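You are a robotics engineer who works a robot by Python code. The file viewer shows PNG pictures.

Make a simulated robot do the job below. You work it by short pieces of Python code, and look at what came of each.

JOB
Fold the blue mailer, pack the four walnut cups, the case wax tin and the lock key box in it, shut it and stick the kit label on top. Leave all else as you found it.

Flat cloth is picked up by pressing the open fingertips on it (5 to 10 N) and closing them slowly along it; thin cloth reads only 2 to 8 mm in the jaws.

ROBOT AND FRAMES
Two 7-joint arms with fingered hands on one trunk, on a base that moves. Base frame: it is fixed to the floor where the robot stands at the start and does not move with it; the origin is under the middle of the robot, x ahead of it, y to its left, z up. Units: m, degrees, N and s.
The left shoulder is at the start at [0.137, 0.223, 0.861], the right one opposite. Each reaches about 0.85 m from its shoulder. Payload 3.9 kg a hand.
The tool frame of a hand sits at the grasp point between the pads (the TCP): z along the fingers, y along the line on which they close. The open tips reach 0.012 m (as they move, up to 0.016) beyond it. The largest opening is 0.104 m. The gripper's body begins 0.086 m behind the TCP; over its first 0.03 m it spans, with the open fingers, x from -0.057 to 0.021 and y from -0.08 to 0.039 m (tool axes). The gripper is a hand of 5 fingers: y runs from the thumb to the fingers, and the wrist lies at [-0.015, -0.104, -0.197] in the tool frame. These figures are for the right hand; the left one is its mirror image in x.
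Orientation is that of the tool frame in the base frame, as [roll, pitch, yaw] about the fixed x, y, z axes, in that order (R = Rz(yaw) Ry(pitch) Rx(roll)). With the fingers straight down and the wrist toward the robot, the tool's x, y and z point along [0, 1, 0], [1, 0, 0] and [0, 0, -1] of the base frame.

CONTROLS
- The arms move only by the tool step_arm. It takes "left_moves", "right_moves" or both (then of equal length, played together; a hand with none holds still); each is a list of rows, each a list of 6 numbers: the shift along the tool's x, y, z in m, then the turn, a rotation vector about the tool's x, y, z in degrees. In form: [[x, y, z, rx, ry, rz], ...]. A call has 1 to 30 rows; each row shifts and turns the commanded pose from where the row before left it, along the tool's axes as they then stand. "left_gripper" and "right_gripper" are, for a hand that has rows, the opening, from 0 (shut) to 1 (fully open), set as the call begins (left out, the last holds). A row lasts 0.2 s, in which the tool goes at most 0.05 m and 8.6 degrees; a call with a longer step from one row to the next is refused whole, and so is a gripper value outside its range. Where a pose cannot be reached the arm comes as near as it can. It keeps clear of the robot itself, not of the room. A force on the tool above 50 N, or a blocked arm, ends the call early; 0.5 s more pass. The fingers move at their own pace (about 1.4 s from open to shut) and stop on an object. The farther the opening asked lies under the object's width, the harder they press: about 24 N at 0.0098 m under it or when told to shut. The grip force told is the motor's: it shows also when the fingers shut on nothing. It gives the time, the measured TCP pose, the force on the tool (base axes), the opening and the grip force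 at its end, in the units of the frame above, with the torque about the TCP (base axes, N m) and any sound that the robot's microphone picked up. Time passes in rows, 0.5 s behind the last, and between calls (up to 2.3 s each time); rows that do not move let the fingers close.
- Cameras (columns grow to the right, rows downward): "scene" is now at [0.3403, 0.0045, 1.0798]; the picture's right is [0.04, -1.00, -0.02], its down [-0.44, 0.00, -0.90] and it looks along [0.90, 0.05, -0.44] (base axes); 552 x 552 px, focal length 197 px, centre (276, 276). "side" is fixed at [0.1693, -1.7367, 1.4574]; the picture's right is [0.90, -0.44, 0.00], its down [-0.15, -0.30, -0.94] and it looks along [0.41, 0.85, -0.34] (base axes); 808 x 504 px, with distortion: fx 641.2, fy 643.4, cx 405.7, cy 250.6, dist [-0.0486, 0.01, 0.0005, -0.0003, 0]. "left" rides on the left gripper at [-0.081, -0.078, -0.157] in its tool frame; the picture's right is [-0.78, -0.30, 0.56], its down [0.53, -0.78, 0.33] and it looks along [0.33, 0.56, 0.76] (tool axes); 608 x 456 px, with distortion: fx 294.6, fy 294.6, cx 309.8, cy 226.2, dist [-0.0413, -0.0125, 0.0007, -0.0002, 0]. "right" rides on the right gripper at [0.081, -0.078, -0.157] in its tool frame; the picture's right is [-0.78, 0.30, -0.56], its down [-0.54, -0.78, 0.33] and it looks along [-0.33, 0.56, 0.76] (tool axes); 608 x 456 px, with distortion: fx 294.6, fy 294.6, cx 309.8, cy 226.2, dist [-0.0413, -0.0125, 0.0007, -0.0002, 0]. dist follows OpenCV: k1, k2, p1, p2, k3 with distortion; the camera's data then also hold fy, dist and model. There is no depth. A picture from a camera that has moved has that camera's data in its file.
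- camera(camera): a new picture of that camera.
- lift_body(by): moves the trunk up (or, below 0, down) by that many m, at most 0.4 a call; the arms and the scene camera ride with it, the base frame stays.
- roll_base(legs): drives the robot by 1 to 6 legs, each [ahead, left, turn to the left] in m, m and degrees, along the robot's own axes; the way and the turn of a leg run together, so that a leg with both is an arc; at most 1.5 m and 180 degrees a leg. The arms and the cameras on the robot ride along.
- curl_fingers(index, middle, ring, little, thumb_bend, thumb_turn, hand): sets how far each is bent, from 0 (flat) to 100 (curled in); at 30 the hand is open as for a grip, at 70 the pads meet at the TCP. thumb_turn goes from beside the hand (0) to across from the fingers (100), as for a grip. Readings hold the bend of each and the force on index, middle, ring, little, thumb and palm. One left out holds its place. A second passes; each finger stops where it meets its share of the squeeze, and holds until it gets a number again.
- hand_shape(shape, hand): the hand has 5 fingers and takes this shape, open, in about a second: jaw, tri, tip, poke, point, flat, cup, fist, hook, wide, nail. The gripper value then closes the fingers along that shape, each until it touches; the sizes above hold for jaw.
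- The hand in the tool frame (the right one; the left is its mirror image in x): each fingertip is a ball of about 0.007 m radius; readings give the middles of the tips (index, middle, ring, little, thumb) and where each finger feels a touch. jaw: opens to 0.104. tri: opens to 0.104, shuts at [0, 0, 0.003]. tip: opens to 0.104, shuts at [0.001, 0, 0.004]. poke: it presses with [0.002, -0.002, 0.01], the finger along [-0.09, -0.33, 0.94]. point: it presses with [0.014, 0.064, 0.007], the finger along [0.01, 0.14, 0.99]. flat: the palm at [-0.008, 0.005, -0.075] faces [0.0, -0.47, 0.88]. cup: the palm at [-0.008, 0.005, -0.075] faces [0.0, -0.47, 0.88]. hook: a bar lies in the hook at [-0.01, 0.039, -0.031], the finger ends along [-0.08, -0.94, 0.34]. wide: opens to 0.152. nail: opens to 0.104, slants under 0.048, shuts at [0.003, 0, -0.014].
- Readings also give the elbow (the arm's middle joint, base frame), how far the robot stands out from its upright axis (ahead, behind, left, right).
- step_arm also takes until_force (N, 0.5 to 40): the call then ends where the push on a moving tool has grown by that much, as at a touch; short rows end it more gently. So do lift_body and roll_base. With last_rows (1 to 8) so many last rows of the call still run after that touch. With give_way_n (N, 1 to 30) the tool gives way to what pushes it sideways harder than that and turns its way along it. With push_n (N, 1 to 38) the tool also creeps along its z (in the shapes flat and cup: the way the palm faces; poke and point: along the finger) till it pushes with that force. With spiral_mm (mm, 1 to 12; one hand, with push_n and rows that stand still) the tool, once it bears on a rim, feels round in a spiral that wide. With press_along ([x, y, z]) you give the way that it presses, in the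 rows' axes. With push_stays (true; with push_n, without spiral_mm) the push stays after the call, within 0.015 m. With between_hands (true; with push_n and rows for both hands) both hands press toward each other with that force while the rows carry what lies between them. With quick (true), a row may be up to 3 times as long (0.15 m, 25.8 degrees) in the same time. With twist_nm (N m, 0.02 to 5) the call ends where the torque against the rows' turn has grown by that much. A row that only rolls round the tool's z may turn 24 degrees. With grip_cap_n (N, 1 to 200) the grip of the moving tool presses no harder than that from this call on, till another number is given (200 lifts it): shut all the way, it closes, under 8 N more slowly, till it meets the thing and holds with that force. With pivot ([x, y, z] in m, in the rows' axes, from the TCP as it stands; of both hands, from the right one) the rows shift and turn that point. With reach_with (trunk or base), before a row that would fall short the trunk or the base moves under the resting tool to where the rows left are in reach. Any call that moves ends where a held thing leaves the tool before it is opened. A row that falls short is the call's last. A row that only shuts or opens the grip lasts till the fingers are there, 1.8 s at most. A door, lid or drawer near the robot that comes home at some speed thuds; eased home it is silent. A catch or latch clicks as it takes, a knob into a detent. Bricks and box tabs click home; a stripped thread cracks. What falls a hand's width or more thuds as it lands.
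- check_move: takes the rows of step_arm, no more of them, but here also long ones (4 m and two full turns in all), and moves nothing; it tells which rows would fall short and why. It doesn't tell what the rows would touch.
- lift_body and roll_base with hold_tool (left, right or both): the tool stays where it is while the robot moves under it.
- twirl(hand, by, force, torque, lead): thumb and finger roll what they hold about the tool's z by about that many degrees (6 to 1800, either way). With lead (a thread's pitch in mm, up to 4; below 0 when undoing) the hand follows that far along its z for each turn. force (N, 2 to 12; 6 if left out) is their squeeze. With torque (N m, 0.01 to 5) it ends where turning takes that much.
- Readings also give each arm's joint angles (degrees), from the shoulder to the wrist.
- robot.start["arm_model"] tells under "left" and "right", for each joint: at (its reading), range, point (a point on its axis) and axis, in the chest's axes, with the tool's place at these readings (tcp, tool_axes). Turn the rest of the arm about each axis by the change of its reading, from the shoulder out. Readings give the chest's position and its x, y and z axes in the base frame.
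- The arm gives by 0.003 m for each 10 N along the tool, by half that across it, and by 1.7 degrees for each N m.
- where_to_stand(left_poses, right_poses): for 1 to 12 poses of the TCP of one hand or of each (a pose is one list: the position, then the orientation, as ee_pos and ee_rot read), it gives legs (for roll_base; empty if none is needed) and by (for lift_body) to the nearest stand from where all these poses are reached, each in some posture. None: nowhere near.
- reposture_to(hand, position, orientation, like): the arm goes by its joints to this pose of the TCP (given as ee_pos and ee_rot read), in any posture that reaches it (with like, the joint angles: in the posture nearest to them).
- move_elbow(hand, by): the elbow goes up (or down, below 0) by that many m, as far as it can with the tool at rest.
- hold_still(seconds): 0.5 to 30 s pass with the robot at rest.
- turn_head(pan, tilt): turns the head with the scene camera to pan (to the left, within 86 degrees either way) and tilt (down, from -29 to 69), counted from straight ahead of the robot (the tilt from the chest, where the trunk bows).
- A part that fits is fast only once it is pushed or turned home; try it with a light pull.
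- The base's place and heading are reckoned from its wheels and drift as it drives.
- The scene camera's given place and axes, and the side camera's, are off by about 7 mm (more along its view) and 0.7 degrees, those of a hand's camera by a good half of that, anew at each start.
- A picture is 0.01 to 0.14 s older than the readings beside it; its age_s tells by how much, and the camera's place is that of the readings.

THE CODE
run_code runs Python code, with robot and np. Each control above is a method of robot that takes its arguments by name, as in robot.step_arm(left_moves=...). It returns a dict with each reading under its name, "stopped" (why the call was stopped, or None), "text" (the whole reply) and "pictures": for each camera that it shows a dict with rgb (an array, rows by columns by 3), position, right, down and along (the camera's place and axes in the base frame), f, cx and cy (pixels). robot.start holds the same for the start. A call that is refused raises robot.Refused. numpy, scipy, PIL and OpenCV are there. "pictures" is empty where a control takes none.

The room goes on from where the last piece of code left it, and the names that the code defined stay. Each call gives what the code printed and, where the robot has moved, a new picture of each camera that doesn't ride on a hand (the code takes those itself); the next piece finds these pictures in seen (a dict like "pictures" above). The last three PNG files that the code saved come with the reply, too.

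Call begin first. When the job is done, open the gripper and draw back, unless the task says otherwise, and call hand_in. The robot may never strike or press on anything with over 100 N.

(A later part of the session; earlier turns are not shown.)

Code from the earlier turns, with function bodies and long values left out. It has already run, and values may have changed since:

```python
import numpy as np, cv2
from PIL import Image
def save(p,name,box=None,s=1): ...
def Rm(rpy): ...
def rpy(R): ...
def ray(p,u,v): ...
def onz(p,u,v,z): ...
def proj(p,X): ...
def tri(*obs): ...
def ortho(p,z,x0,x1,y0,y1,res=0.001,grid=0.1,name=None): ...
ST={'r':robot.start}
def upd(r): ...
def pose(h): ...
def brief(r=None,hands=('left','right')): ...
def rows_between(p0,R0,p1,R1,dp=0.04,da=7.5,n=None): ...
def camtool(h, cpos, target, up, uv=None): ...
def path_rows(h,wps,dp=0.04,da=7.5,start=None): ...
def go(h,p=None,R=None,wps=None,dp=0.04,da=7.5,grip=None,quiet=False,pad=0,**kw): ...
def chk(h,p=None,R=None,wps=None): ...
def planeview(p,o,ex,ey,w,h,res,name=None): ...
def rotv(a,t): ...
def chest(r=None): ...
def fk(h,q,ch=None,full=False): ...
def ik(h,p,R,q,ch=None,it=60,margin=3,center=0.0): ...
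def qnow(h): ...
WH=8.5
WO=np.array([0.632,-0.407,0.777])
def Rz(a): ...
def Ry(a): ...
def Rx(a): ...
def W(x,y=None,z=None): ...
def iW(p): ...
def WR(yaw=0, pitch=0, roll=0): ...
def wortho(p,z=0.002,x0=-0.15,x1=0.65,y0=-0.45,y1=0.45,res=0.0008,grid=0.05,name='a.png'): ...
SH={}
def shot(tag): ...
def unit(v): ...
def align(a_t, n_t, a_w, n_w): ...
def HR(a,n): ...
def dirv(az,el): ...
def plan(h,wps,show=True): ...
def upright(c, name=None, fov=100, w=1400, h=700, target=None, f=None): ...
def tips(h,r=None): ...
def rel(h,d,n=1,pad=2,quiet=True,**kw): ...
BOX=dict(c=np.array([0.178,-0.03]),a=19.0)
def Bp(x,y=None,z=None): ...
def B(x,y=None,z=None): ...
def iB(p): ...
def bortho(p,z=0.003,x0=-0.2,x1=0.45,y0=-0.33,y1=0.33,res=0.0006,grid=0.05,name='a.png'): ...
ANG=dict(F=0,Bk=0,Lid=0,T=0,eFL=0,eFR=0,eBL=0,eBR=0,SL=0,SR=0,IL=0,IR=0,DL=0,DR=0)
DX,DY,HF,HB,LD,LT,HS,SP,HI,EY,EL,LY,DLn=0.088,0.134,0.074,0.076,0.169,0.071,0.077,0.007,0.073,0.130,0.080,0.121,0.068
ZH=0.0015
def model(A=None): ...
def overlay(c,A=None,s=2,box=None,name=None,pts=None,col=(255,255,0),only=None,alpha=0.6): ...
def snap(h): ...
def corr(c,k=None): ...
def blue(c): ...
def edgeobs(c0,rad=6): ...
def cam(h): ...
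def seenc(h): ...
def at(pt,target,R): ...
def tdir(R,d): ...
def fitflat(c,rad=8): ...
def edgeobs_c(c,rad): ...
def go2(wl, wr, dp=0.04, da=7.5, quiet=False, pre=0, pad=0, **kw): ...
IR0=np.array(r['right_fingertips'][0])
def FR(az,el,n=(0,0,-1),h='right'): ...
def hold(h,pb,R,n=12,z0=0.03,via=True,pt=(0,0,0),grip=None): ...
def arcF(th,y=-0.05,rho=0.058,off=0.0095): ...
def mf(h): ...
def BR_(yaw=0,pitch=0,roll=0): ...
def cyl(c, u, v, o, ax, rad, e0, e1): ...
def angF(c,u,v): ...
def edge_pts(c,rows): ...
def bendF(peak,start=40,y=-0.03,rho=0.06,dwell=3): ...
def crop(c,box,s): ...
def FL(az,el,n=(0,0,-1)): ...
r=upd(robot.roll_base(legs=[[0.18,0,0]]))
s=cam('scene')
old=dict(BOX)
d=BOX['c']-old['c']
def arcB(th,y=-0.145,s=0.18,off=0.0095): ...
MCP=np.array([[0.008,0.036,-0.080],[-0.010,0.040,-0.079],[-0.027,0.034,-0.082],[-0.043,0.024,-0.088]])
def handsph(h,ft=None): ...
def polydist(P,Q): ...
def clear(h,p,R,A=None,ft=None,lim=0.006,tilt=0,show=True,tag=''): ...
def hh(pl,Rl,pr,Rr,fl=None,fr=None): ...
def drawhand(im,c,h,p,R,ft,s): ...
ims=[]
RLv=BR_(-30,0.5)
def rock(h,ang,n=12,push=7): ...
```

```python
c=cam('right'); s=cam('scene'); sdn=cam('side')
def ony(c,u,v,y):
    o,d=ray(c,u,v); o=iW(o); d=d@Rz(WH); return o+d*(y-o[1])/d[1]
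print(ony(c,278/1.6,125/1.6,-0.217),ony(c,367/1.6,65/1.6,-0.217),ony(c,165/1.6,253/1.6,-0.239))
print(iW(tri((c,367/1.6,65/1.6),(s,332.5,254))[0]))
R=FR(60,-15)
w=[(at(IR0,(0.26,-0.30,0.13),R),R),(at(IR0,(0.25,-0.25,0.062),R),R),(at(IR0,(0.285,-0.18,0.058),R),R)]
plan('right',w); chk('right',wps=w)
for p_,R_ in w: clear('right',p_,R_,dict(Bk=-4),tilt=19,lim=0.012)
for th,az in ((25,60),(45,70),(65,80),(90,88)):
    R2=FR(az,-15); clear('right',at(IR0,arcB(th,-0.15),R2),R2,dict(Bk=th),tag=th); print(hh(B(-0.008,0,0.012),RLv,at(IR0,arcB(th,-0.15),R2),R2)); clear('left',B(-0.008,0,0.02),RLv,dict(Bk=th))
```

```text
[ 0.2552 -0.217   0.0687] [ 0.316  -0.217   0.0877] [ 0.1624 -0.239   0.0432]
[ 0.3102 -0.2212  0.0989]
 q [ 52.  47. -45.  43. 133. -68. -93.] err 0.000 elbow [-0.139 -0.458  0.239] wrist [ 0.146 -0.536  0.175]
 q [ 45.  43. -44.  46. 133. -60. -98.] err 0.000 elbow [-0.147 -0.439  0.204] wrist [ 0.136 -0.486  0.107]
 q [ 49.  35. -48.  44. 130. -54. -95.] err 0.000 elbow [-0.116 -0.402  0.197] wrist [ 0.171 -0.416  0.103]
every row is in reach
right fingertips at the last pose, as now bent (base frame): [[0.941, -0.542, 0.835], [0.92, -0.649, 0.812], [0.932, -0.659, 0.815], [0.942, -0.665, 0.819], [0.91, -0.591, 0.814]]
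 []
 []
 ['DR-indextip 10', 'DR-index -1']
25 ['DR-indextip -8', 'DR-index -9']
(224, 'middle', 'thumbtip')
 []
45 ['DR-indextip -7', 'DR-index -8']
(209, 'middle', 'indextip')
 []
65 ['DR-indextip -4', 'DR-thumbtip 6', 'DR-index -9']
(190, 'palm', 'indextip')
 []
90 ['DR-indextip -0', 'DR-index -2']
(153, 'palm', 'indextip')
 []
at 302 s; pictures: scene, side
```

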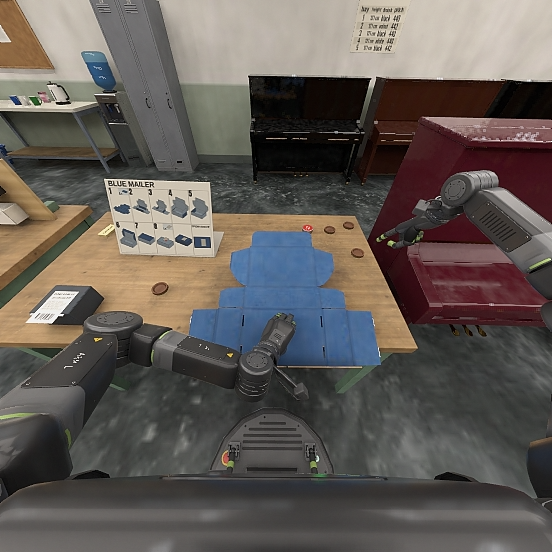

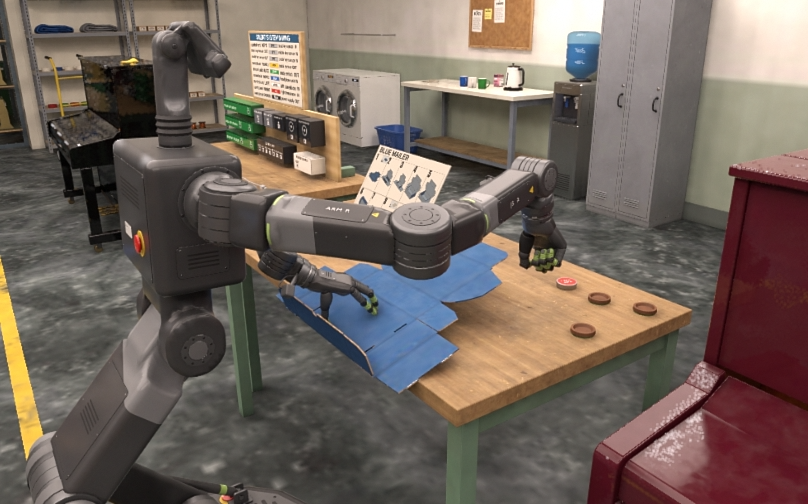

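```python
w=[(at(IR0,(0.26,-0.30,0.13),R),R),(at(IR0,(0.262,-0.25,0.056),R),R),(at(IR0,(0.295,-0.175,0.054),R),R)]
clear('right',*w[-1],dict(Bk=-4),tilt=19,lim=0.012)
go('right',wps=w[:2]); r=go('right',wps=w[2:],dp=0.015,pad=2)
i1=cam('right')['rgb']
rock('left',-20,push=14); print(tips('left').round(3).tolist()); brief()
r=upd(robot.step_arm(left_moves=[[0.0]*6]*4,push_n=20,push_stays=True)); brief()
ANG['Bk']=20
i2=overlay(cam('right'),s=1); Image.fromarray(np.hstack([i1,i2])).save('a.png')
overlay(cam('scene'),s=4,box=(160,180,420,400),name='b.png');
```

```text
['DR-index 4', 'table-middle 9']
t=307.2 stopped=None
 R p=[0.9132, -0.6857, 0.7641] rot=[149.7, 0.3, 156.8] F=[0.6, 0.3, -0.2] w=0.0476 gf=0.1 ff=[0.0, 0.0, 0.1, 0.0, 0.1, 0.0]
  right joints allow a turn about the tool's z of: [50.0, -10.0]
t=309.2 stopped=None
 R p=[0.931, -0.6068, 0.762] rot=[149.3, 0.7, 156.8] F=[-0.9, 0.8, -0.4] w=0.0476 gf=0.0 ff=[0.0, 0.0, 0.1, 0.1, 0.0, 0.0]
  right joints allow a turn about the tool's z of: [40.0, -10.0]
t=313.3 stopped=None
 L p=[0.6547, -0.4359, 0.791] rot=[178.5, -0.3, 68.5] F=[-4.4, 2.6, 13.7] w=0.0928 gf=0.0 ff=[0.1, 8.6, 0.2, 0.0, 4.6, 0.0]
  left joints allow a turn about the tool's z of: [60.0, -110.0]
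[[0.065, -0.066, 0.008], [0.076, -0.052, 0.008], [0.083, -0.038, 0.011], [0.089, -0.022, 0.031], [-0.033, -0.004, 0.007]]
t=313.3 stopped=None
 L p=[0.6547, -0.4359, 0.791] rot=[178.5, -0.3, 68.5] F=[-4.4, 2.6, 13.7] w=0.0928 gf=0.0 ff=[0.1, 8.6, 0.2, 0.0, 4.6, 0.0]
 R p=[0.9321, -0.6066, 0.7612] rot=[149.4, 0.4, 156.8] F=[1.9, -0.9, -2.3] w=0.0476 gf=1.1 ff=[1.9, 0.1, 0.1, 0.0, 0.1, 0.1]
  left joints allow a turn about the tool's z of: [60.0, -110.0]
t=314.9 stopped=None
 L p=[0.6547, -0.4372, 0.7931] rot=[178.3, 0.0, 68.8] F=[-6.0, 0.8, 19.2] w=0.0931 gf=0.0 ff=[0.0, 13.5, 0.0, 0.0, 5.8, 0.1]
 R p=[0.9307, -0.6052, 0.7602] rot=[149.4, 0.6, 157.0] F=[-0.2, 0.8, -2.7] w=0.0445 gf=1.1 ff=[1.7, 0.1, 0.1, 0.1, 0.1, 0.0]
  left joints allow a turn about the tool's z of: [60.0, -110.0]
at 316 s; pictures: scene, side, a.png, b.png
```

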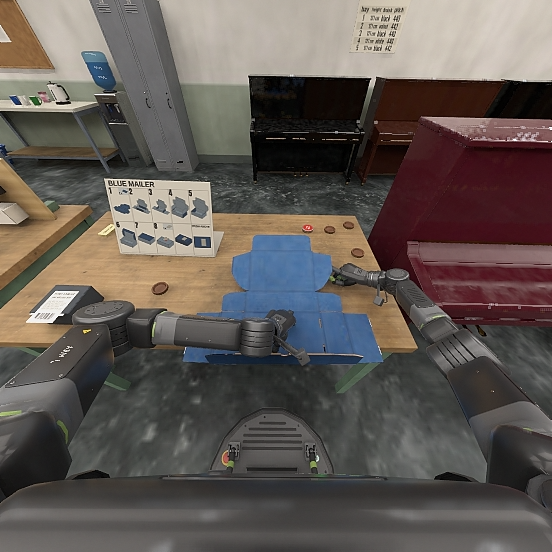

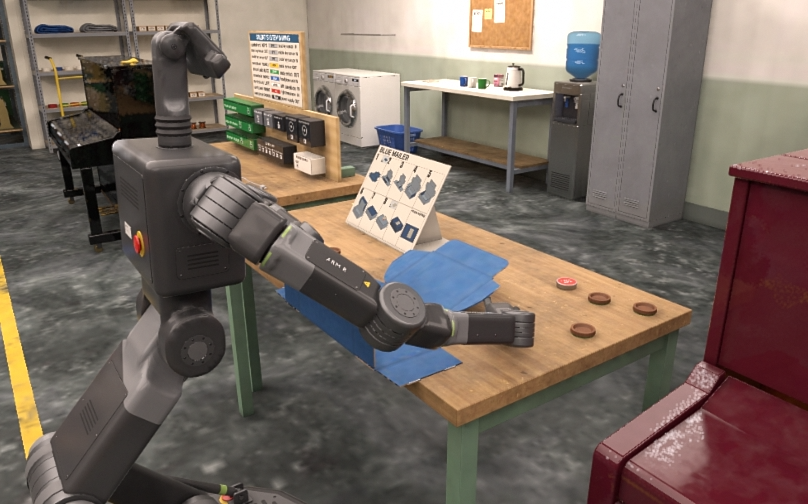

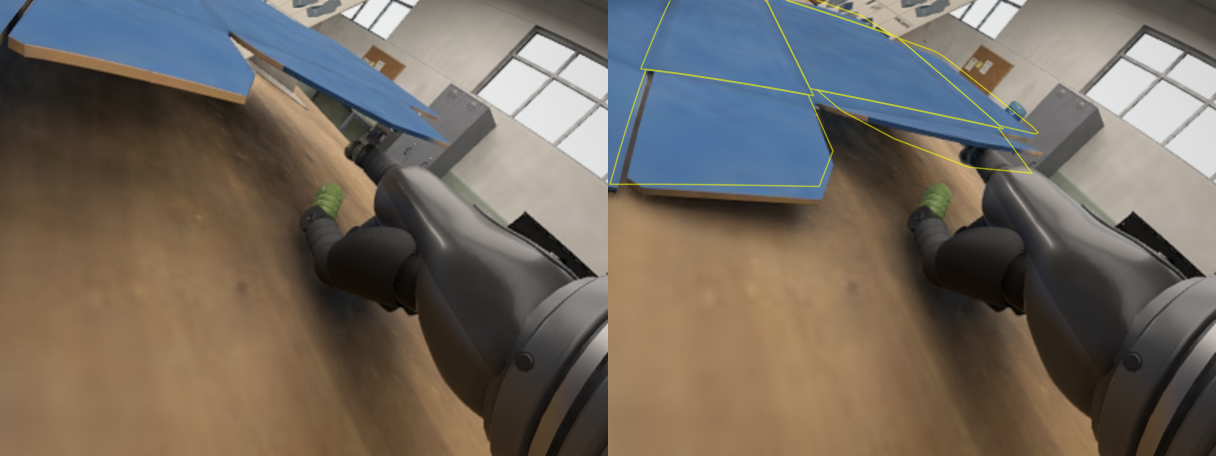

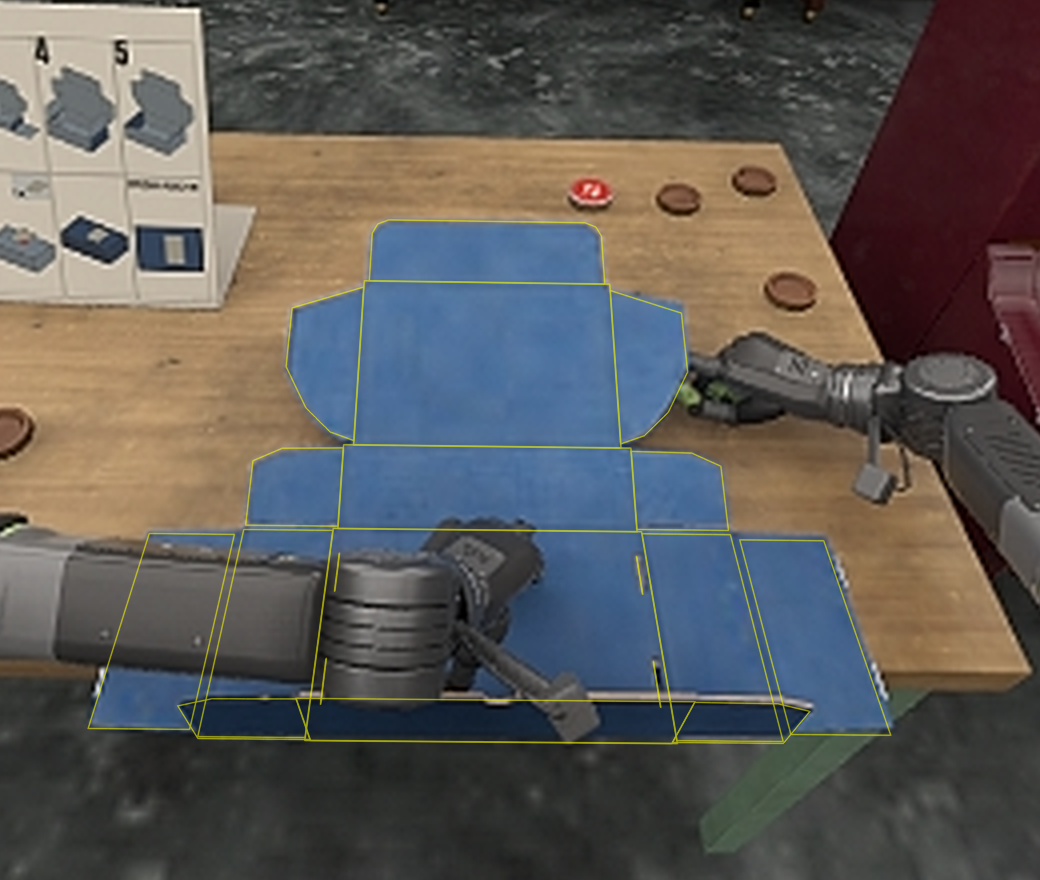

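```python
def wB(ths,azs,els,y=-0.14,s=0.185):
    return [(at(IR0,arcB(t,y,s),FR(a,e)),FR(a,e)) for t,a,e in zip(ths,azs,els)]
w=wB([25,32,40,47,55],[62,66,72,76,80],[-10,-5,-3,-2,-2])
plan('right',w)
for (p_,R_),t in zip(w,[25,32,40,47,55]): clear('right',p_,R_,dict(Bk=t),tag=t)
chk('right',wps=w)
```

```text
q [  49.   30.  -42.   37.  130.  -60. -100.] err 0.000 elbow [-0.107 -0.379  0.191] wrist [ 0.178 -0.411  0.093]
 q [  52.   28.  -40.   30.  132.  -69. -105.] err 0.000 elbow [-0.094 -0.367  0.197] wrist [ 0.185 -0.418  0.09 ]
 q [  57.   26.  -41.   21.  132.  -79. -108.] err 0.000 elbow [-0.074 -0.355  0.215] wrist [ 0.198 -0.426  0.102]
 q [  57.   27.  -41.   23.  132.  -83. -107.] err 0.000 elbow [-0.075 -0.36   0.219] wrist [ 0.202 -0.43   0.115]
 q [  56.   30.  -41.   30.  132.  -84. -103.] err 0.000 elbow [-0.085 -0.377  0.218] wrist [ 0.201 -0.432  0.132]
25 ['DR-indextip 0', 'DR-index -8']
32 ['DR-indextip 2', 'DR-index -10']
40 ['DR-indextip 3', 'DR-index -10']
47 ['DR-indextip 4', 'DR-index -7']
55 ['DR-indextip 4', 'DR-thumbtip 5', 'DR-index -5']
every row is in reach
right fingertips at the last pose, as now bent (base frame): [[0.886, -0.541, 0.922], [0.9, -0.64, 0.88], [0.915, -0.646, 0.881], [0.927, -0.649, 0.885], [0.871, -0.591, 0.892]]
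at 319 s; pictures: scene, side
```

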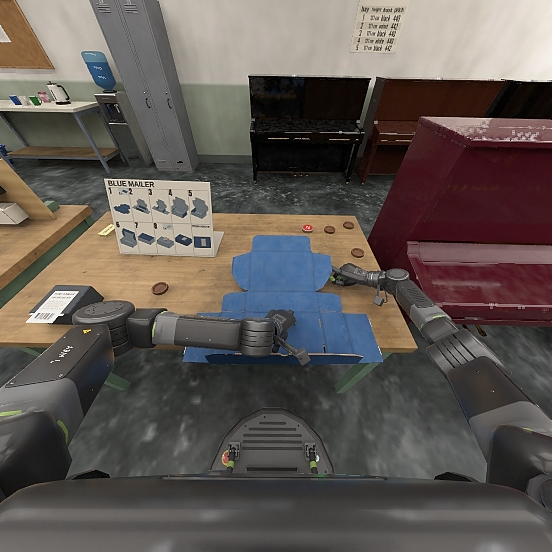

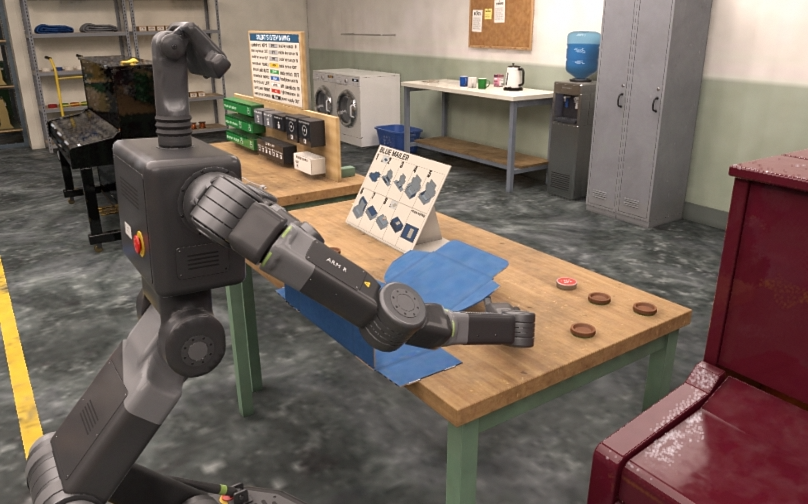

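```python
r=go('right',wps=w,dp=0.008,pad=3); print(mf('right'),mf('left'))
ANG['Bk']=55
overlay(cam('right'),s=1.6,name='a.png'); overlay(cam('left'),s=1.6,name='b.png');
```

```text
t=324.8 stopped=None
 R p=[0.8927, -0.5951, 0.8423] rot=[136.8, -0.3, 176.3] F=[2.2, -0.2, -0.7] w=0.0525 gf=1.0 ff=[1.8, 0.0, 0.0, 0.0, 0.0, 0.0]
  right joints allow a turn about the tool's z of: [70.0, -10.0]
[ 1.24 -0.52 -0.96] [-3.17  0.44 19.93]
at 326 s; pictures: scene, side, a.png, b.png
```

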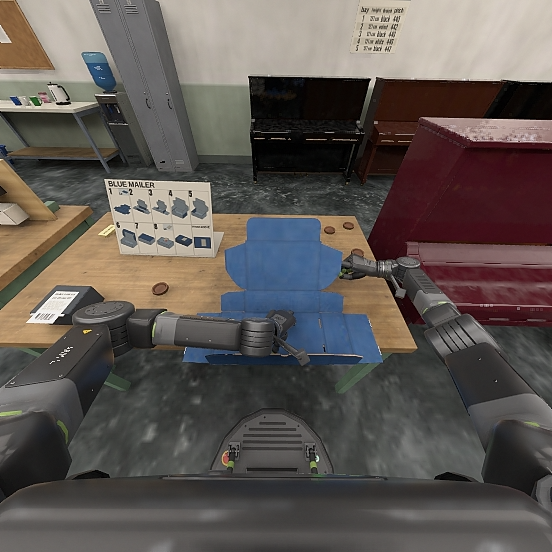

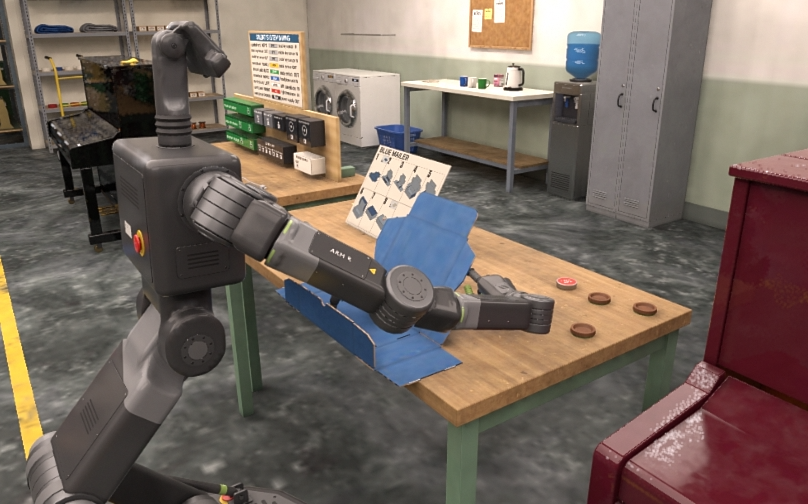

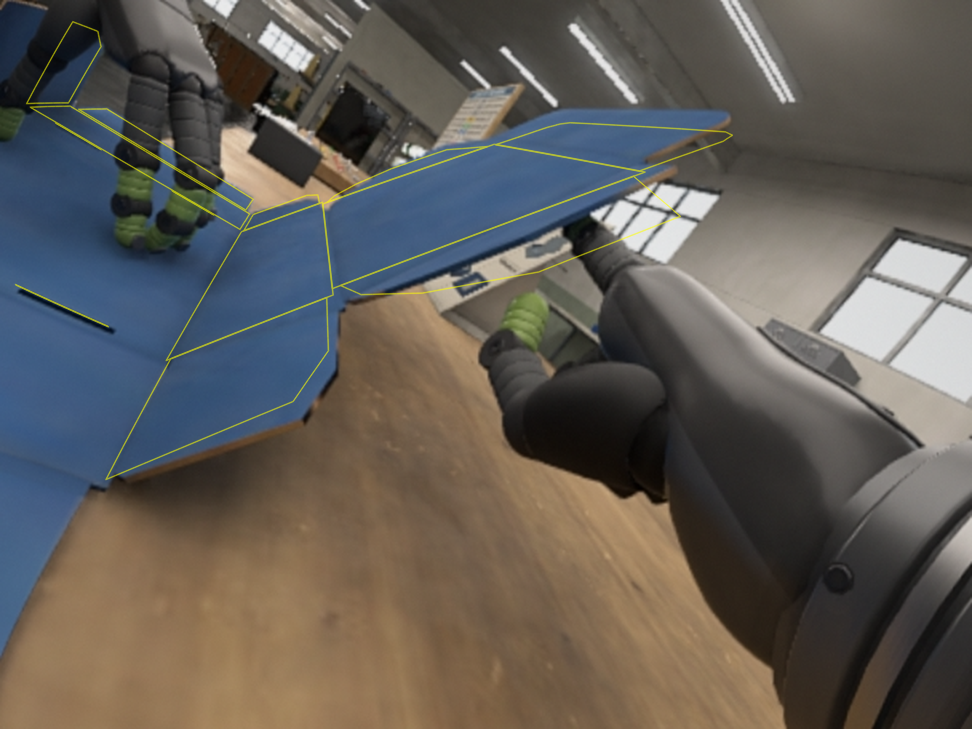

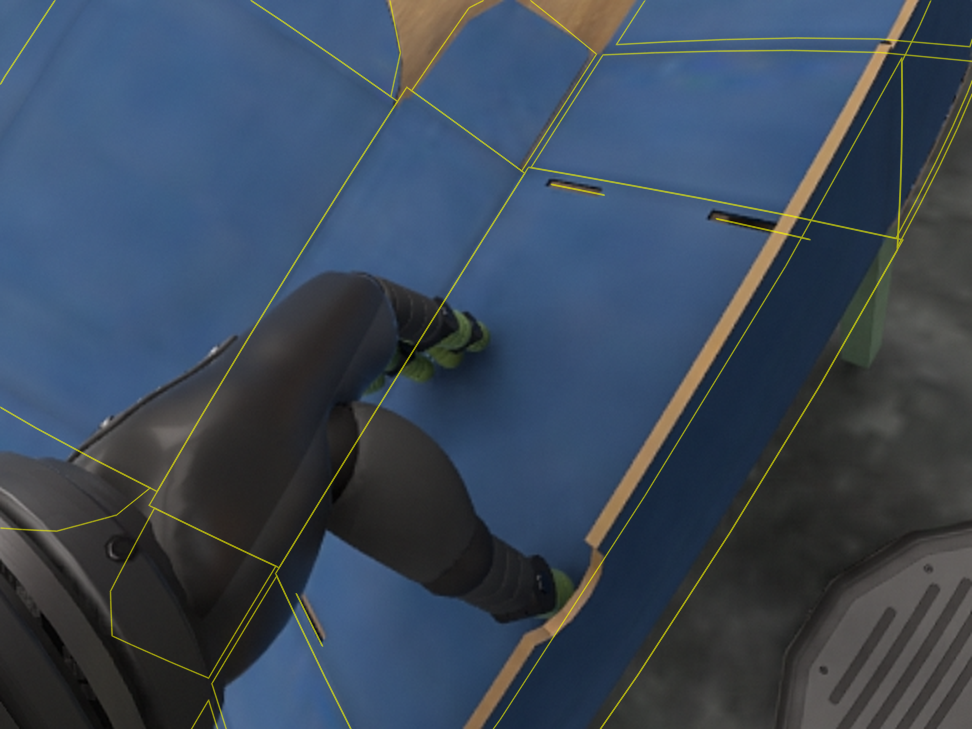

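```python
BOX['c']=BOX['c']+[0.002,0]
w=wB([63,71,79,87,92],[83,86,88,90,90],[-4,-6,-8,-10,-10])
plan('right',w[-1:])
print(clear('left',*pose('left'),dict(Bk=88,Lid=8),lim=0.02,show=False))
r=go('right',wps=w,dp=0.008,pad=3); print(mf('right'),mf('left'))
i1=overlay(cam('right'),dict(Bk=88,Lid=6),s=1.1)
w=wB([84,76,68,60,50],[90,88,85,82,78],[-10,-10,-10,-10,-10])
r=go('right',wps=w,dp=0.01,pad=3); print(mf('right'),mf('left'))
ANG['Bk']=57
i2=overlay(cam('right'),s=1.1); Image.fromarray(np.hstack([i1,i2])).save('a.png')
RLh=BR_(-32,0.8); ftl=np.array(ST['r']['left_fingertips']); ftl[:4,1]-=0.016; ftl[4,1]+=0.016
for th in (90,110,125,138): clear('left',B(0.024,0.252,0.012),RLh,dict(Bk=th,Lid=6),ft=ftl,lim=0.015,tag=th)
print([iB(B(0.024,0.252,0.012)+RLh@t).round(3) for t in ftl])
```

```text
q [ 46.  49. -42.  70. 133. -79. -89.] err 0.000 elbow [-0.163 -0.465  0.229] wrist [ 0.138 -0.433  0.208]
['base-middletip -0', 'base-thumbtip -2', 'base-index 19', 'base-indextip 0', 'base-thumb 18', 'base-middle 18', 'base-ringtip 3', 'Bk-littletip 16', 'table-middletip 3']
t=334.1 stopped=None
 R p=[0.7937, -0.6195, 0.8868] rot=[144.3, 0.6, -172.8] F=[1.1, 0.2, 0.5] w=0.0518 gf=0.0 ff=[0.0, 0.1, 0.0, 0.0, 1.1, 0.0]
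  right joints allow a turn about the tool's z of: [60.0, -100.0]
[ 0.99 -0.05 -0.17] [-1.93  0.17 19.34]
t=338.5 stopped=None
 R p=[0.9011, -0.6037, 0.8398] rot=[144.8, 0.1, 174.9] F=[-0.3, -0.5, 0.3] w=0.0489 gf=0.0 ff=[0.1, 0.0, 0.0, 0.1, 0.0, 0.0]
  right joints allow a turn about the tool's z of: [60.0, -10.0]
[-0.28 -0.18 -0.12] [-1.93  0.63 19.25]
90 ['eBL-middle 15', 'SL-indextip 7', 'IL-middletip -2', 'IL-thumbtip -2', 'IL-indextip -1', 'IL-middle 14', 'IL-ringtip 1', 'table-middletip 1']
110 ['eBL-middle 12', 'eBL-index 9', 'SL-indextip 7', 'IL-middletip -2', 'IL-thumbtip -2', 'IL-indextip -1', 'IL-middle 14', 'IL-ringtip 1', 'table-middletip 1']
125 ['eBL-middle 14', 'eBL-indextip 9', 'eBL-middletip 15', 'eBL-index 4', 'SL-indextip 7', 'IL-middletip -2', 'IL-thumbtip -2', 'IL-indextip -1', 'IL-middle 14', 'IL-ringtip 1', 'table-middletip 1']
138 ['eBL-indextip 5', 'eBL-index 5', 'SL-indextip 7', 'IL-middletip -2', 'IL-thumbtip -2', 'IL-indextip -1', 'IL-middle 14', 'IL-ringtip 1', 'table-middletip 1']
[array([0.056, 0.225, 0.009]), array([0.066, 0.238, 0.008]), array([0.074, 0.252, 0.011]), array([0.081, 0.267, 0.031]), array([-0.011,  0.274,  0.01 ])]
at 339 s; pictures: scene, side, a.png
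```

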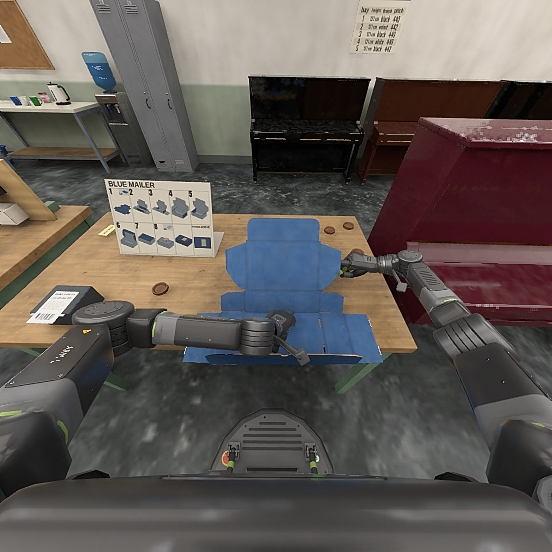

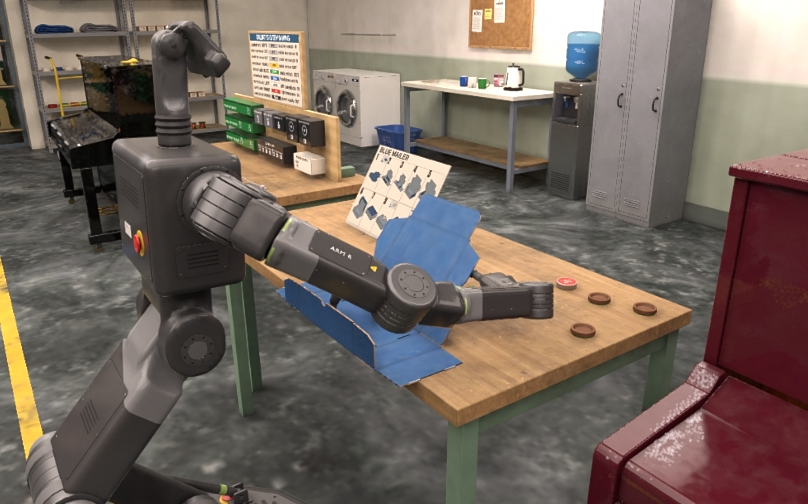

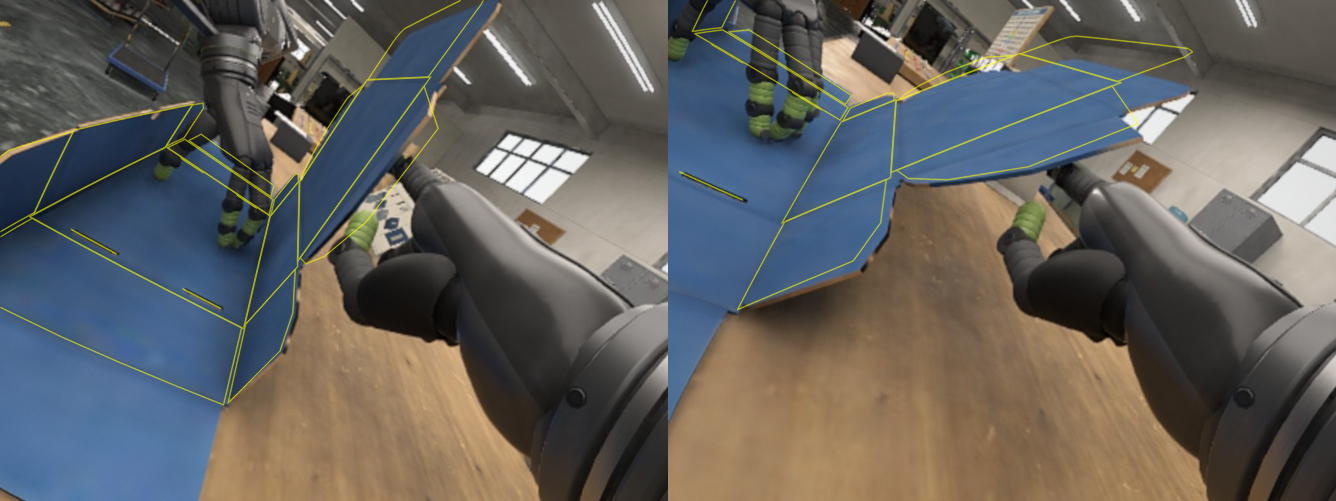

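```python
ANG.update(Bk=53,DR=8)
rel('left',(-0.003,0,0.03),n=3,pad=0)
go('left',B(-0.008,0.02,0.13),RLv,quiet=True)
RLh=BR_(-34,0.8)
go('left',B(0.022,0.255,0.13),RLh,grip=0.69,quiet=True)
hold('left',(0.022,0.255),RLh,24,via=False)
overlay(cam('left'),s=1.6,name='a.png');
```

```text
t=351.4 stopped=None
 L p=[0.649, -0.1782, 0.7935] rot=[179.3, -0.2, 65.0] F=[-0.5, 1.5, 24.3] w=0.0711 gf=0.2 ff=[0.0, 8.2, 0.0, 0.0, 16.4, 0.0]
  left joints allow a turn about the tool's z of: [200.0, -130.0]
[[0.083, 0.1947, 0.0105], [0.092, 0.2112, 0.0102], [0.1031, 0.2227, 0.0145], [0.112, 0.2354, 0.0277], [0.0128, 0.2509, 0.0089]]
at 351 s; pictures: scene, side, a.png
```

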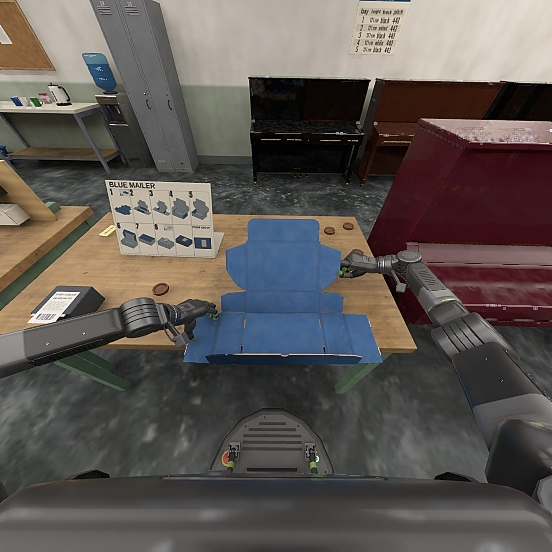

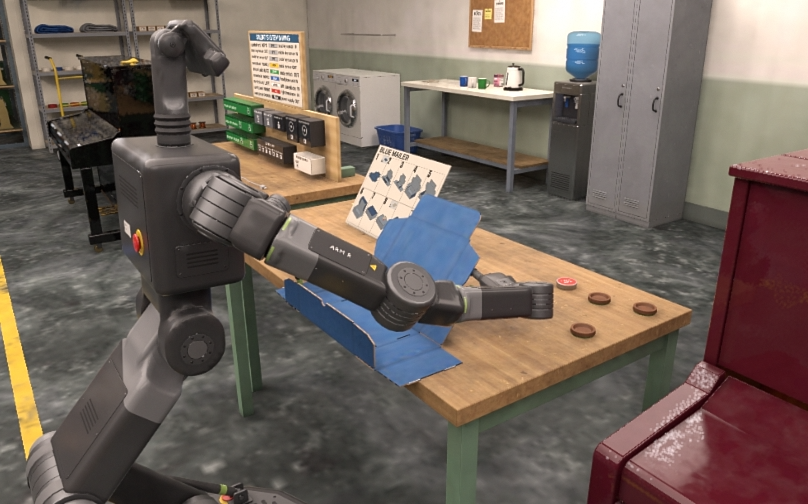

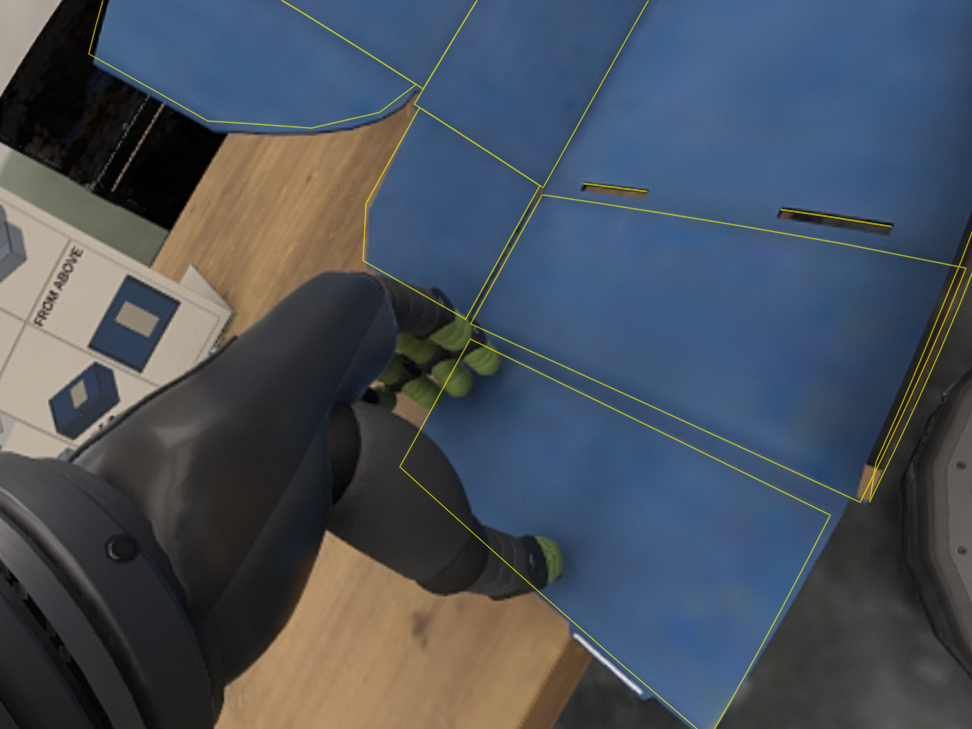

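```python
r=upd(robot.step_arm(left_moves=[[0,0,0,0.6,0,0]]+[[0.0]*6]*4,push_n=24,push_stays=True)); brief(r,('left',))
ths=[60,70,80,90,100,110,118,125]
w=wB(ths,[84,88,90,90,90,90,90,90],[-12,-16,-20,-25,-25,-25,-25,-25],y=-0.146,s=0.18)
plan('right',w[3::2])
for (p_,R_),t in zip(w,ths): clear('right',p_,R_,dict(Bk=t),tag=t)
for t in (110,125,138): clear('left',*pose('left'),dict(Bk=t,Lid=5),tag=t,lim=0.01)
r=go('right',wps=w,dp=0.008,pad=3); print(mf('right'),mf('left'))
overlay(cam('right'),dict(Bk=123,Lid=4),s=1.6,name='a.png'); overlay(cam('left'),dict(Bk=123,Lid=4),s=1.6,name='b.png');
```

```text
t=352.8 stopped=None
 L p=[0.6476, -0.1775, 0.7942] rot=[179.4, -0.3, 64.8] F=[-4.5, 3.8, 25.0] w=0.0726 gf=0.1 ff=[0.0, 12.2, 0.1, 0.0, 12.9, 0.0]
  left joints allow a turn about the tool's z of: [200.0, -130.0]
 q [ 54.  53. -49.  75. 122. -78. -80.] err 0.000 elbow [-0.154 -0.478  0.265] wrist [ 0.144 -0.425  0.271]
 q [ 45.  63. -47.  91. 126. -71. -79.] err 0.000 elbow [-0.208 -0.511  0.274] wrist [ 0.082 -0.425  0.263]
 q [ 37.  69. -46.  99. 129. -65. -82.] err 0.000 elbow [-0.243 -0.527  0.285] wrist [ 0.04  -0.425  0.244]
60 ['DR-indextip 2', 'DR-index -1']
70 ['DR-indextip 4', 'DR-index 2']
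80 ['DR-indextip 5', 'DR-index 5']
90 ['DR-indextip 4', 'DR-index 6']
100 ['DR-indextip 4']
110 ['DR-indextip 3']
118 ['DR-indextip 3']
125 ['DR-indextip 2']
110 ['SL-indextip 8', 'IL-middletip 0', 'IL-indextip -0', 'IL-ringtip 5', 'IL-thumbtip -1', 'table-thumbtip 2']
125 ['eBL-index 6', 'SL-indextip 8', 'IL-middletip 0', 'IL-indextip -0', 'IL-ringtip 5', 'IL-thumbtip -1', 'table-thumbtip 2']
138 ['eBL-indextip 7', 'eBL-index 7', 'SL-indextip 8', 'IL-middletip 0', 'IL-indextip -0', 'IL-ringtip 5', 'IL-thumbtip -1', 'table-thumbtip 2']
t=361.7 stopped=None
 R p=[0.701, -0.6592, 0.8765] rot=[159.6, 0.8, -173.4] F=[-0.2, -0.1, 0.8] w=0.0508 gf=0.0 ff=[0.7, 0.1, 0.0, 0.0, 0.1, 0.0]
  right joints allow a turn about the tool's z of: [50.0, -130.0]
[ 0.94 -0.35  0.44] [-1.83  3.22 23.22]
at 362 s; pictures: scene, side, a.png, b.png
```

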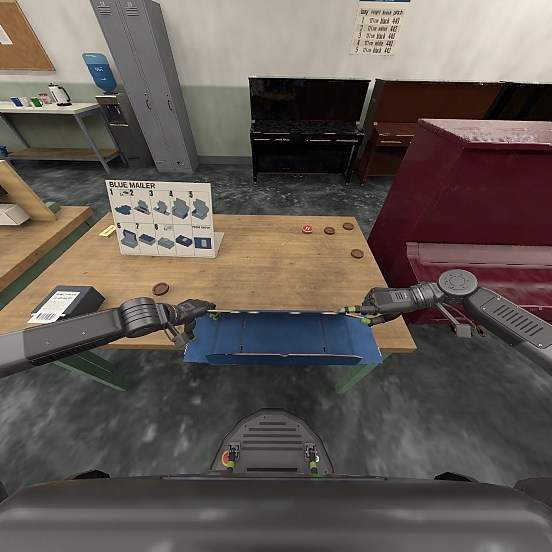

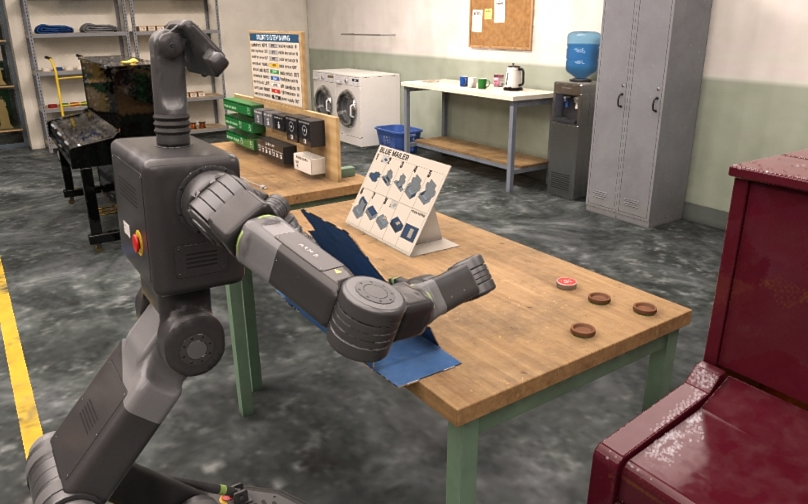

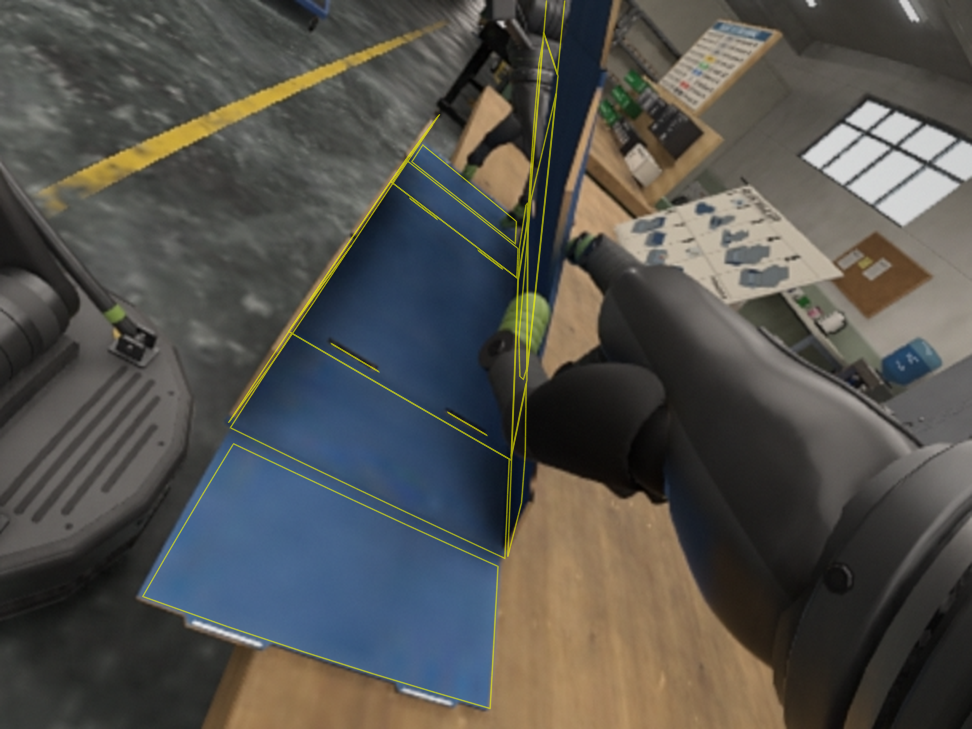

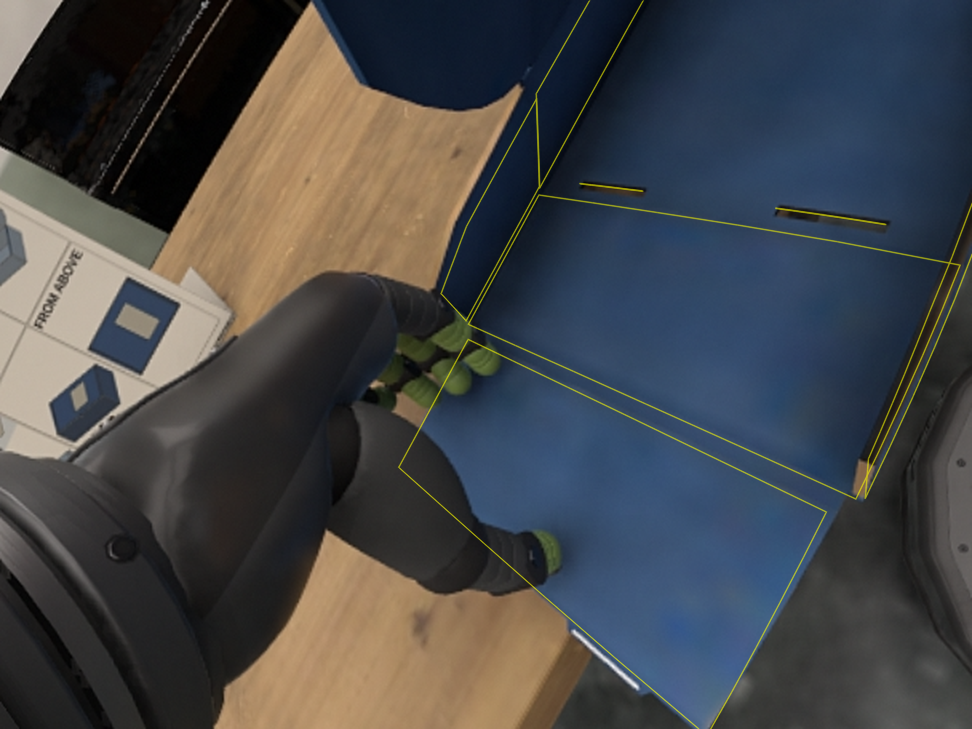

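```python
def angB(c,u,v,rad=HB): return cyl(c,u,v,(DX,0,ZH),(0,1,0),rad,np.array([1,0,0]),np.array([0,0,1]))
c=cam('left'); print('now',angB(c,527/1.6,80/1.6))
w=wB([131,137,142],[90]*3,[-25]*3,y=-0.146,s=0.18)
r=go('right',wps=w,dp=0.008,pad=3); print(mf('right'),mf('left'))
c1=cam('left')
w=wB([134,124,114,104,94,86,80],[90]*7,[-25]*7,y=-0.146,s=0.18)
r=go('right',wps=w,dp=0.01,pad=3); print(mf('right'),mf('left'))
c2=cam('left')
Image.fromarray(np.hstack([overlay(c1,dict(Bk=136),s=1.2),overlay(c2,dict(Bk=90),s=1.2)])).save('a.png')
overlay(cam('right'),dict(Bk=90),s=1.6,name='b.png');
```

```text
now [(118.9, 0.126), (-10.7, 0.044)]
t=364.6 stopped=None
 R p=[0.6594, -0.6637, 0.8417] rot=[159.5, 0.7, -173.1] F=[1.4, 0.1, 0.9] w=0.0496 gf=0.2 ff=[1.1, 0.1, 0.0, 0.0, 0.0, 0.0]
  right joints allow a turn about the tool's z of: [40.0, -130.0]
[ 0.9  -0.27  1.17] [-1.26  2.71 23.01]
t=370.2 stopped=None
 R p=[0.8357, -0.6358, 0.8968] rot=[159.6, 0.8, -172.9] F=[-0.8, -0.1, 0.2] w=0.0481 gf=0.0 ff=[0.0, 0.0, 0.1, 0.1, 0.0, 0.1]
  right joints allow a turn about the tool's z of: [240.0, -90.0]
[ 0.26  0.52 -0.46] [-2.38  3.01 23.53]
at 370 s; pictures: scene, side, a.png, b.png
```

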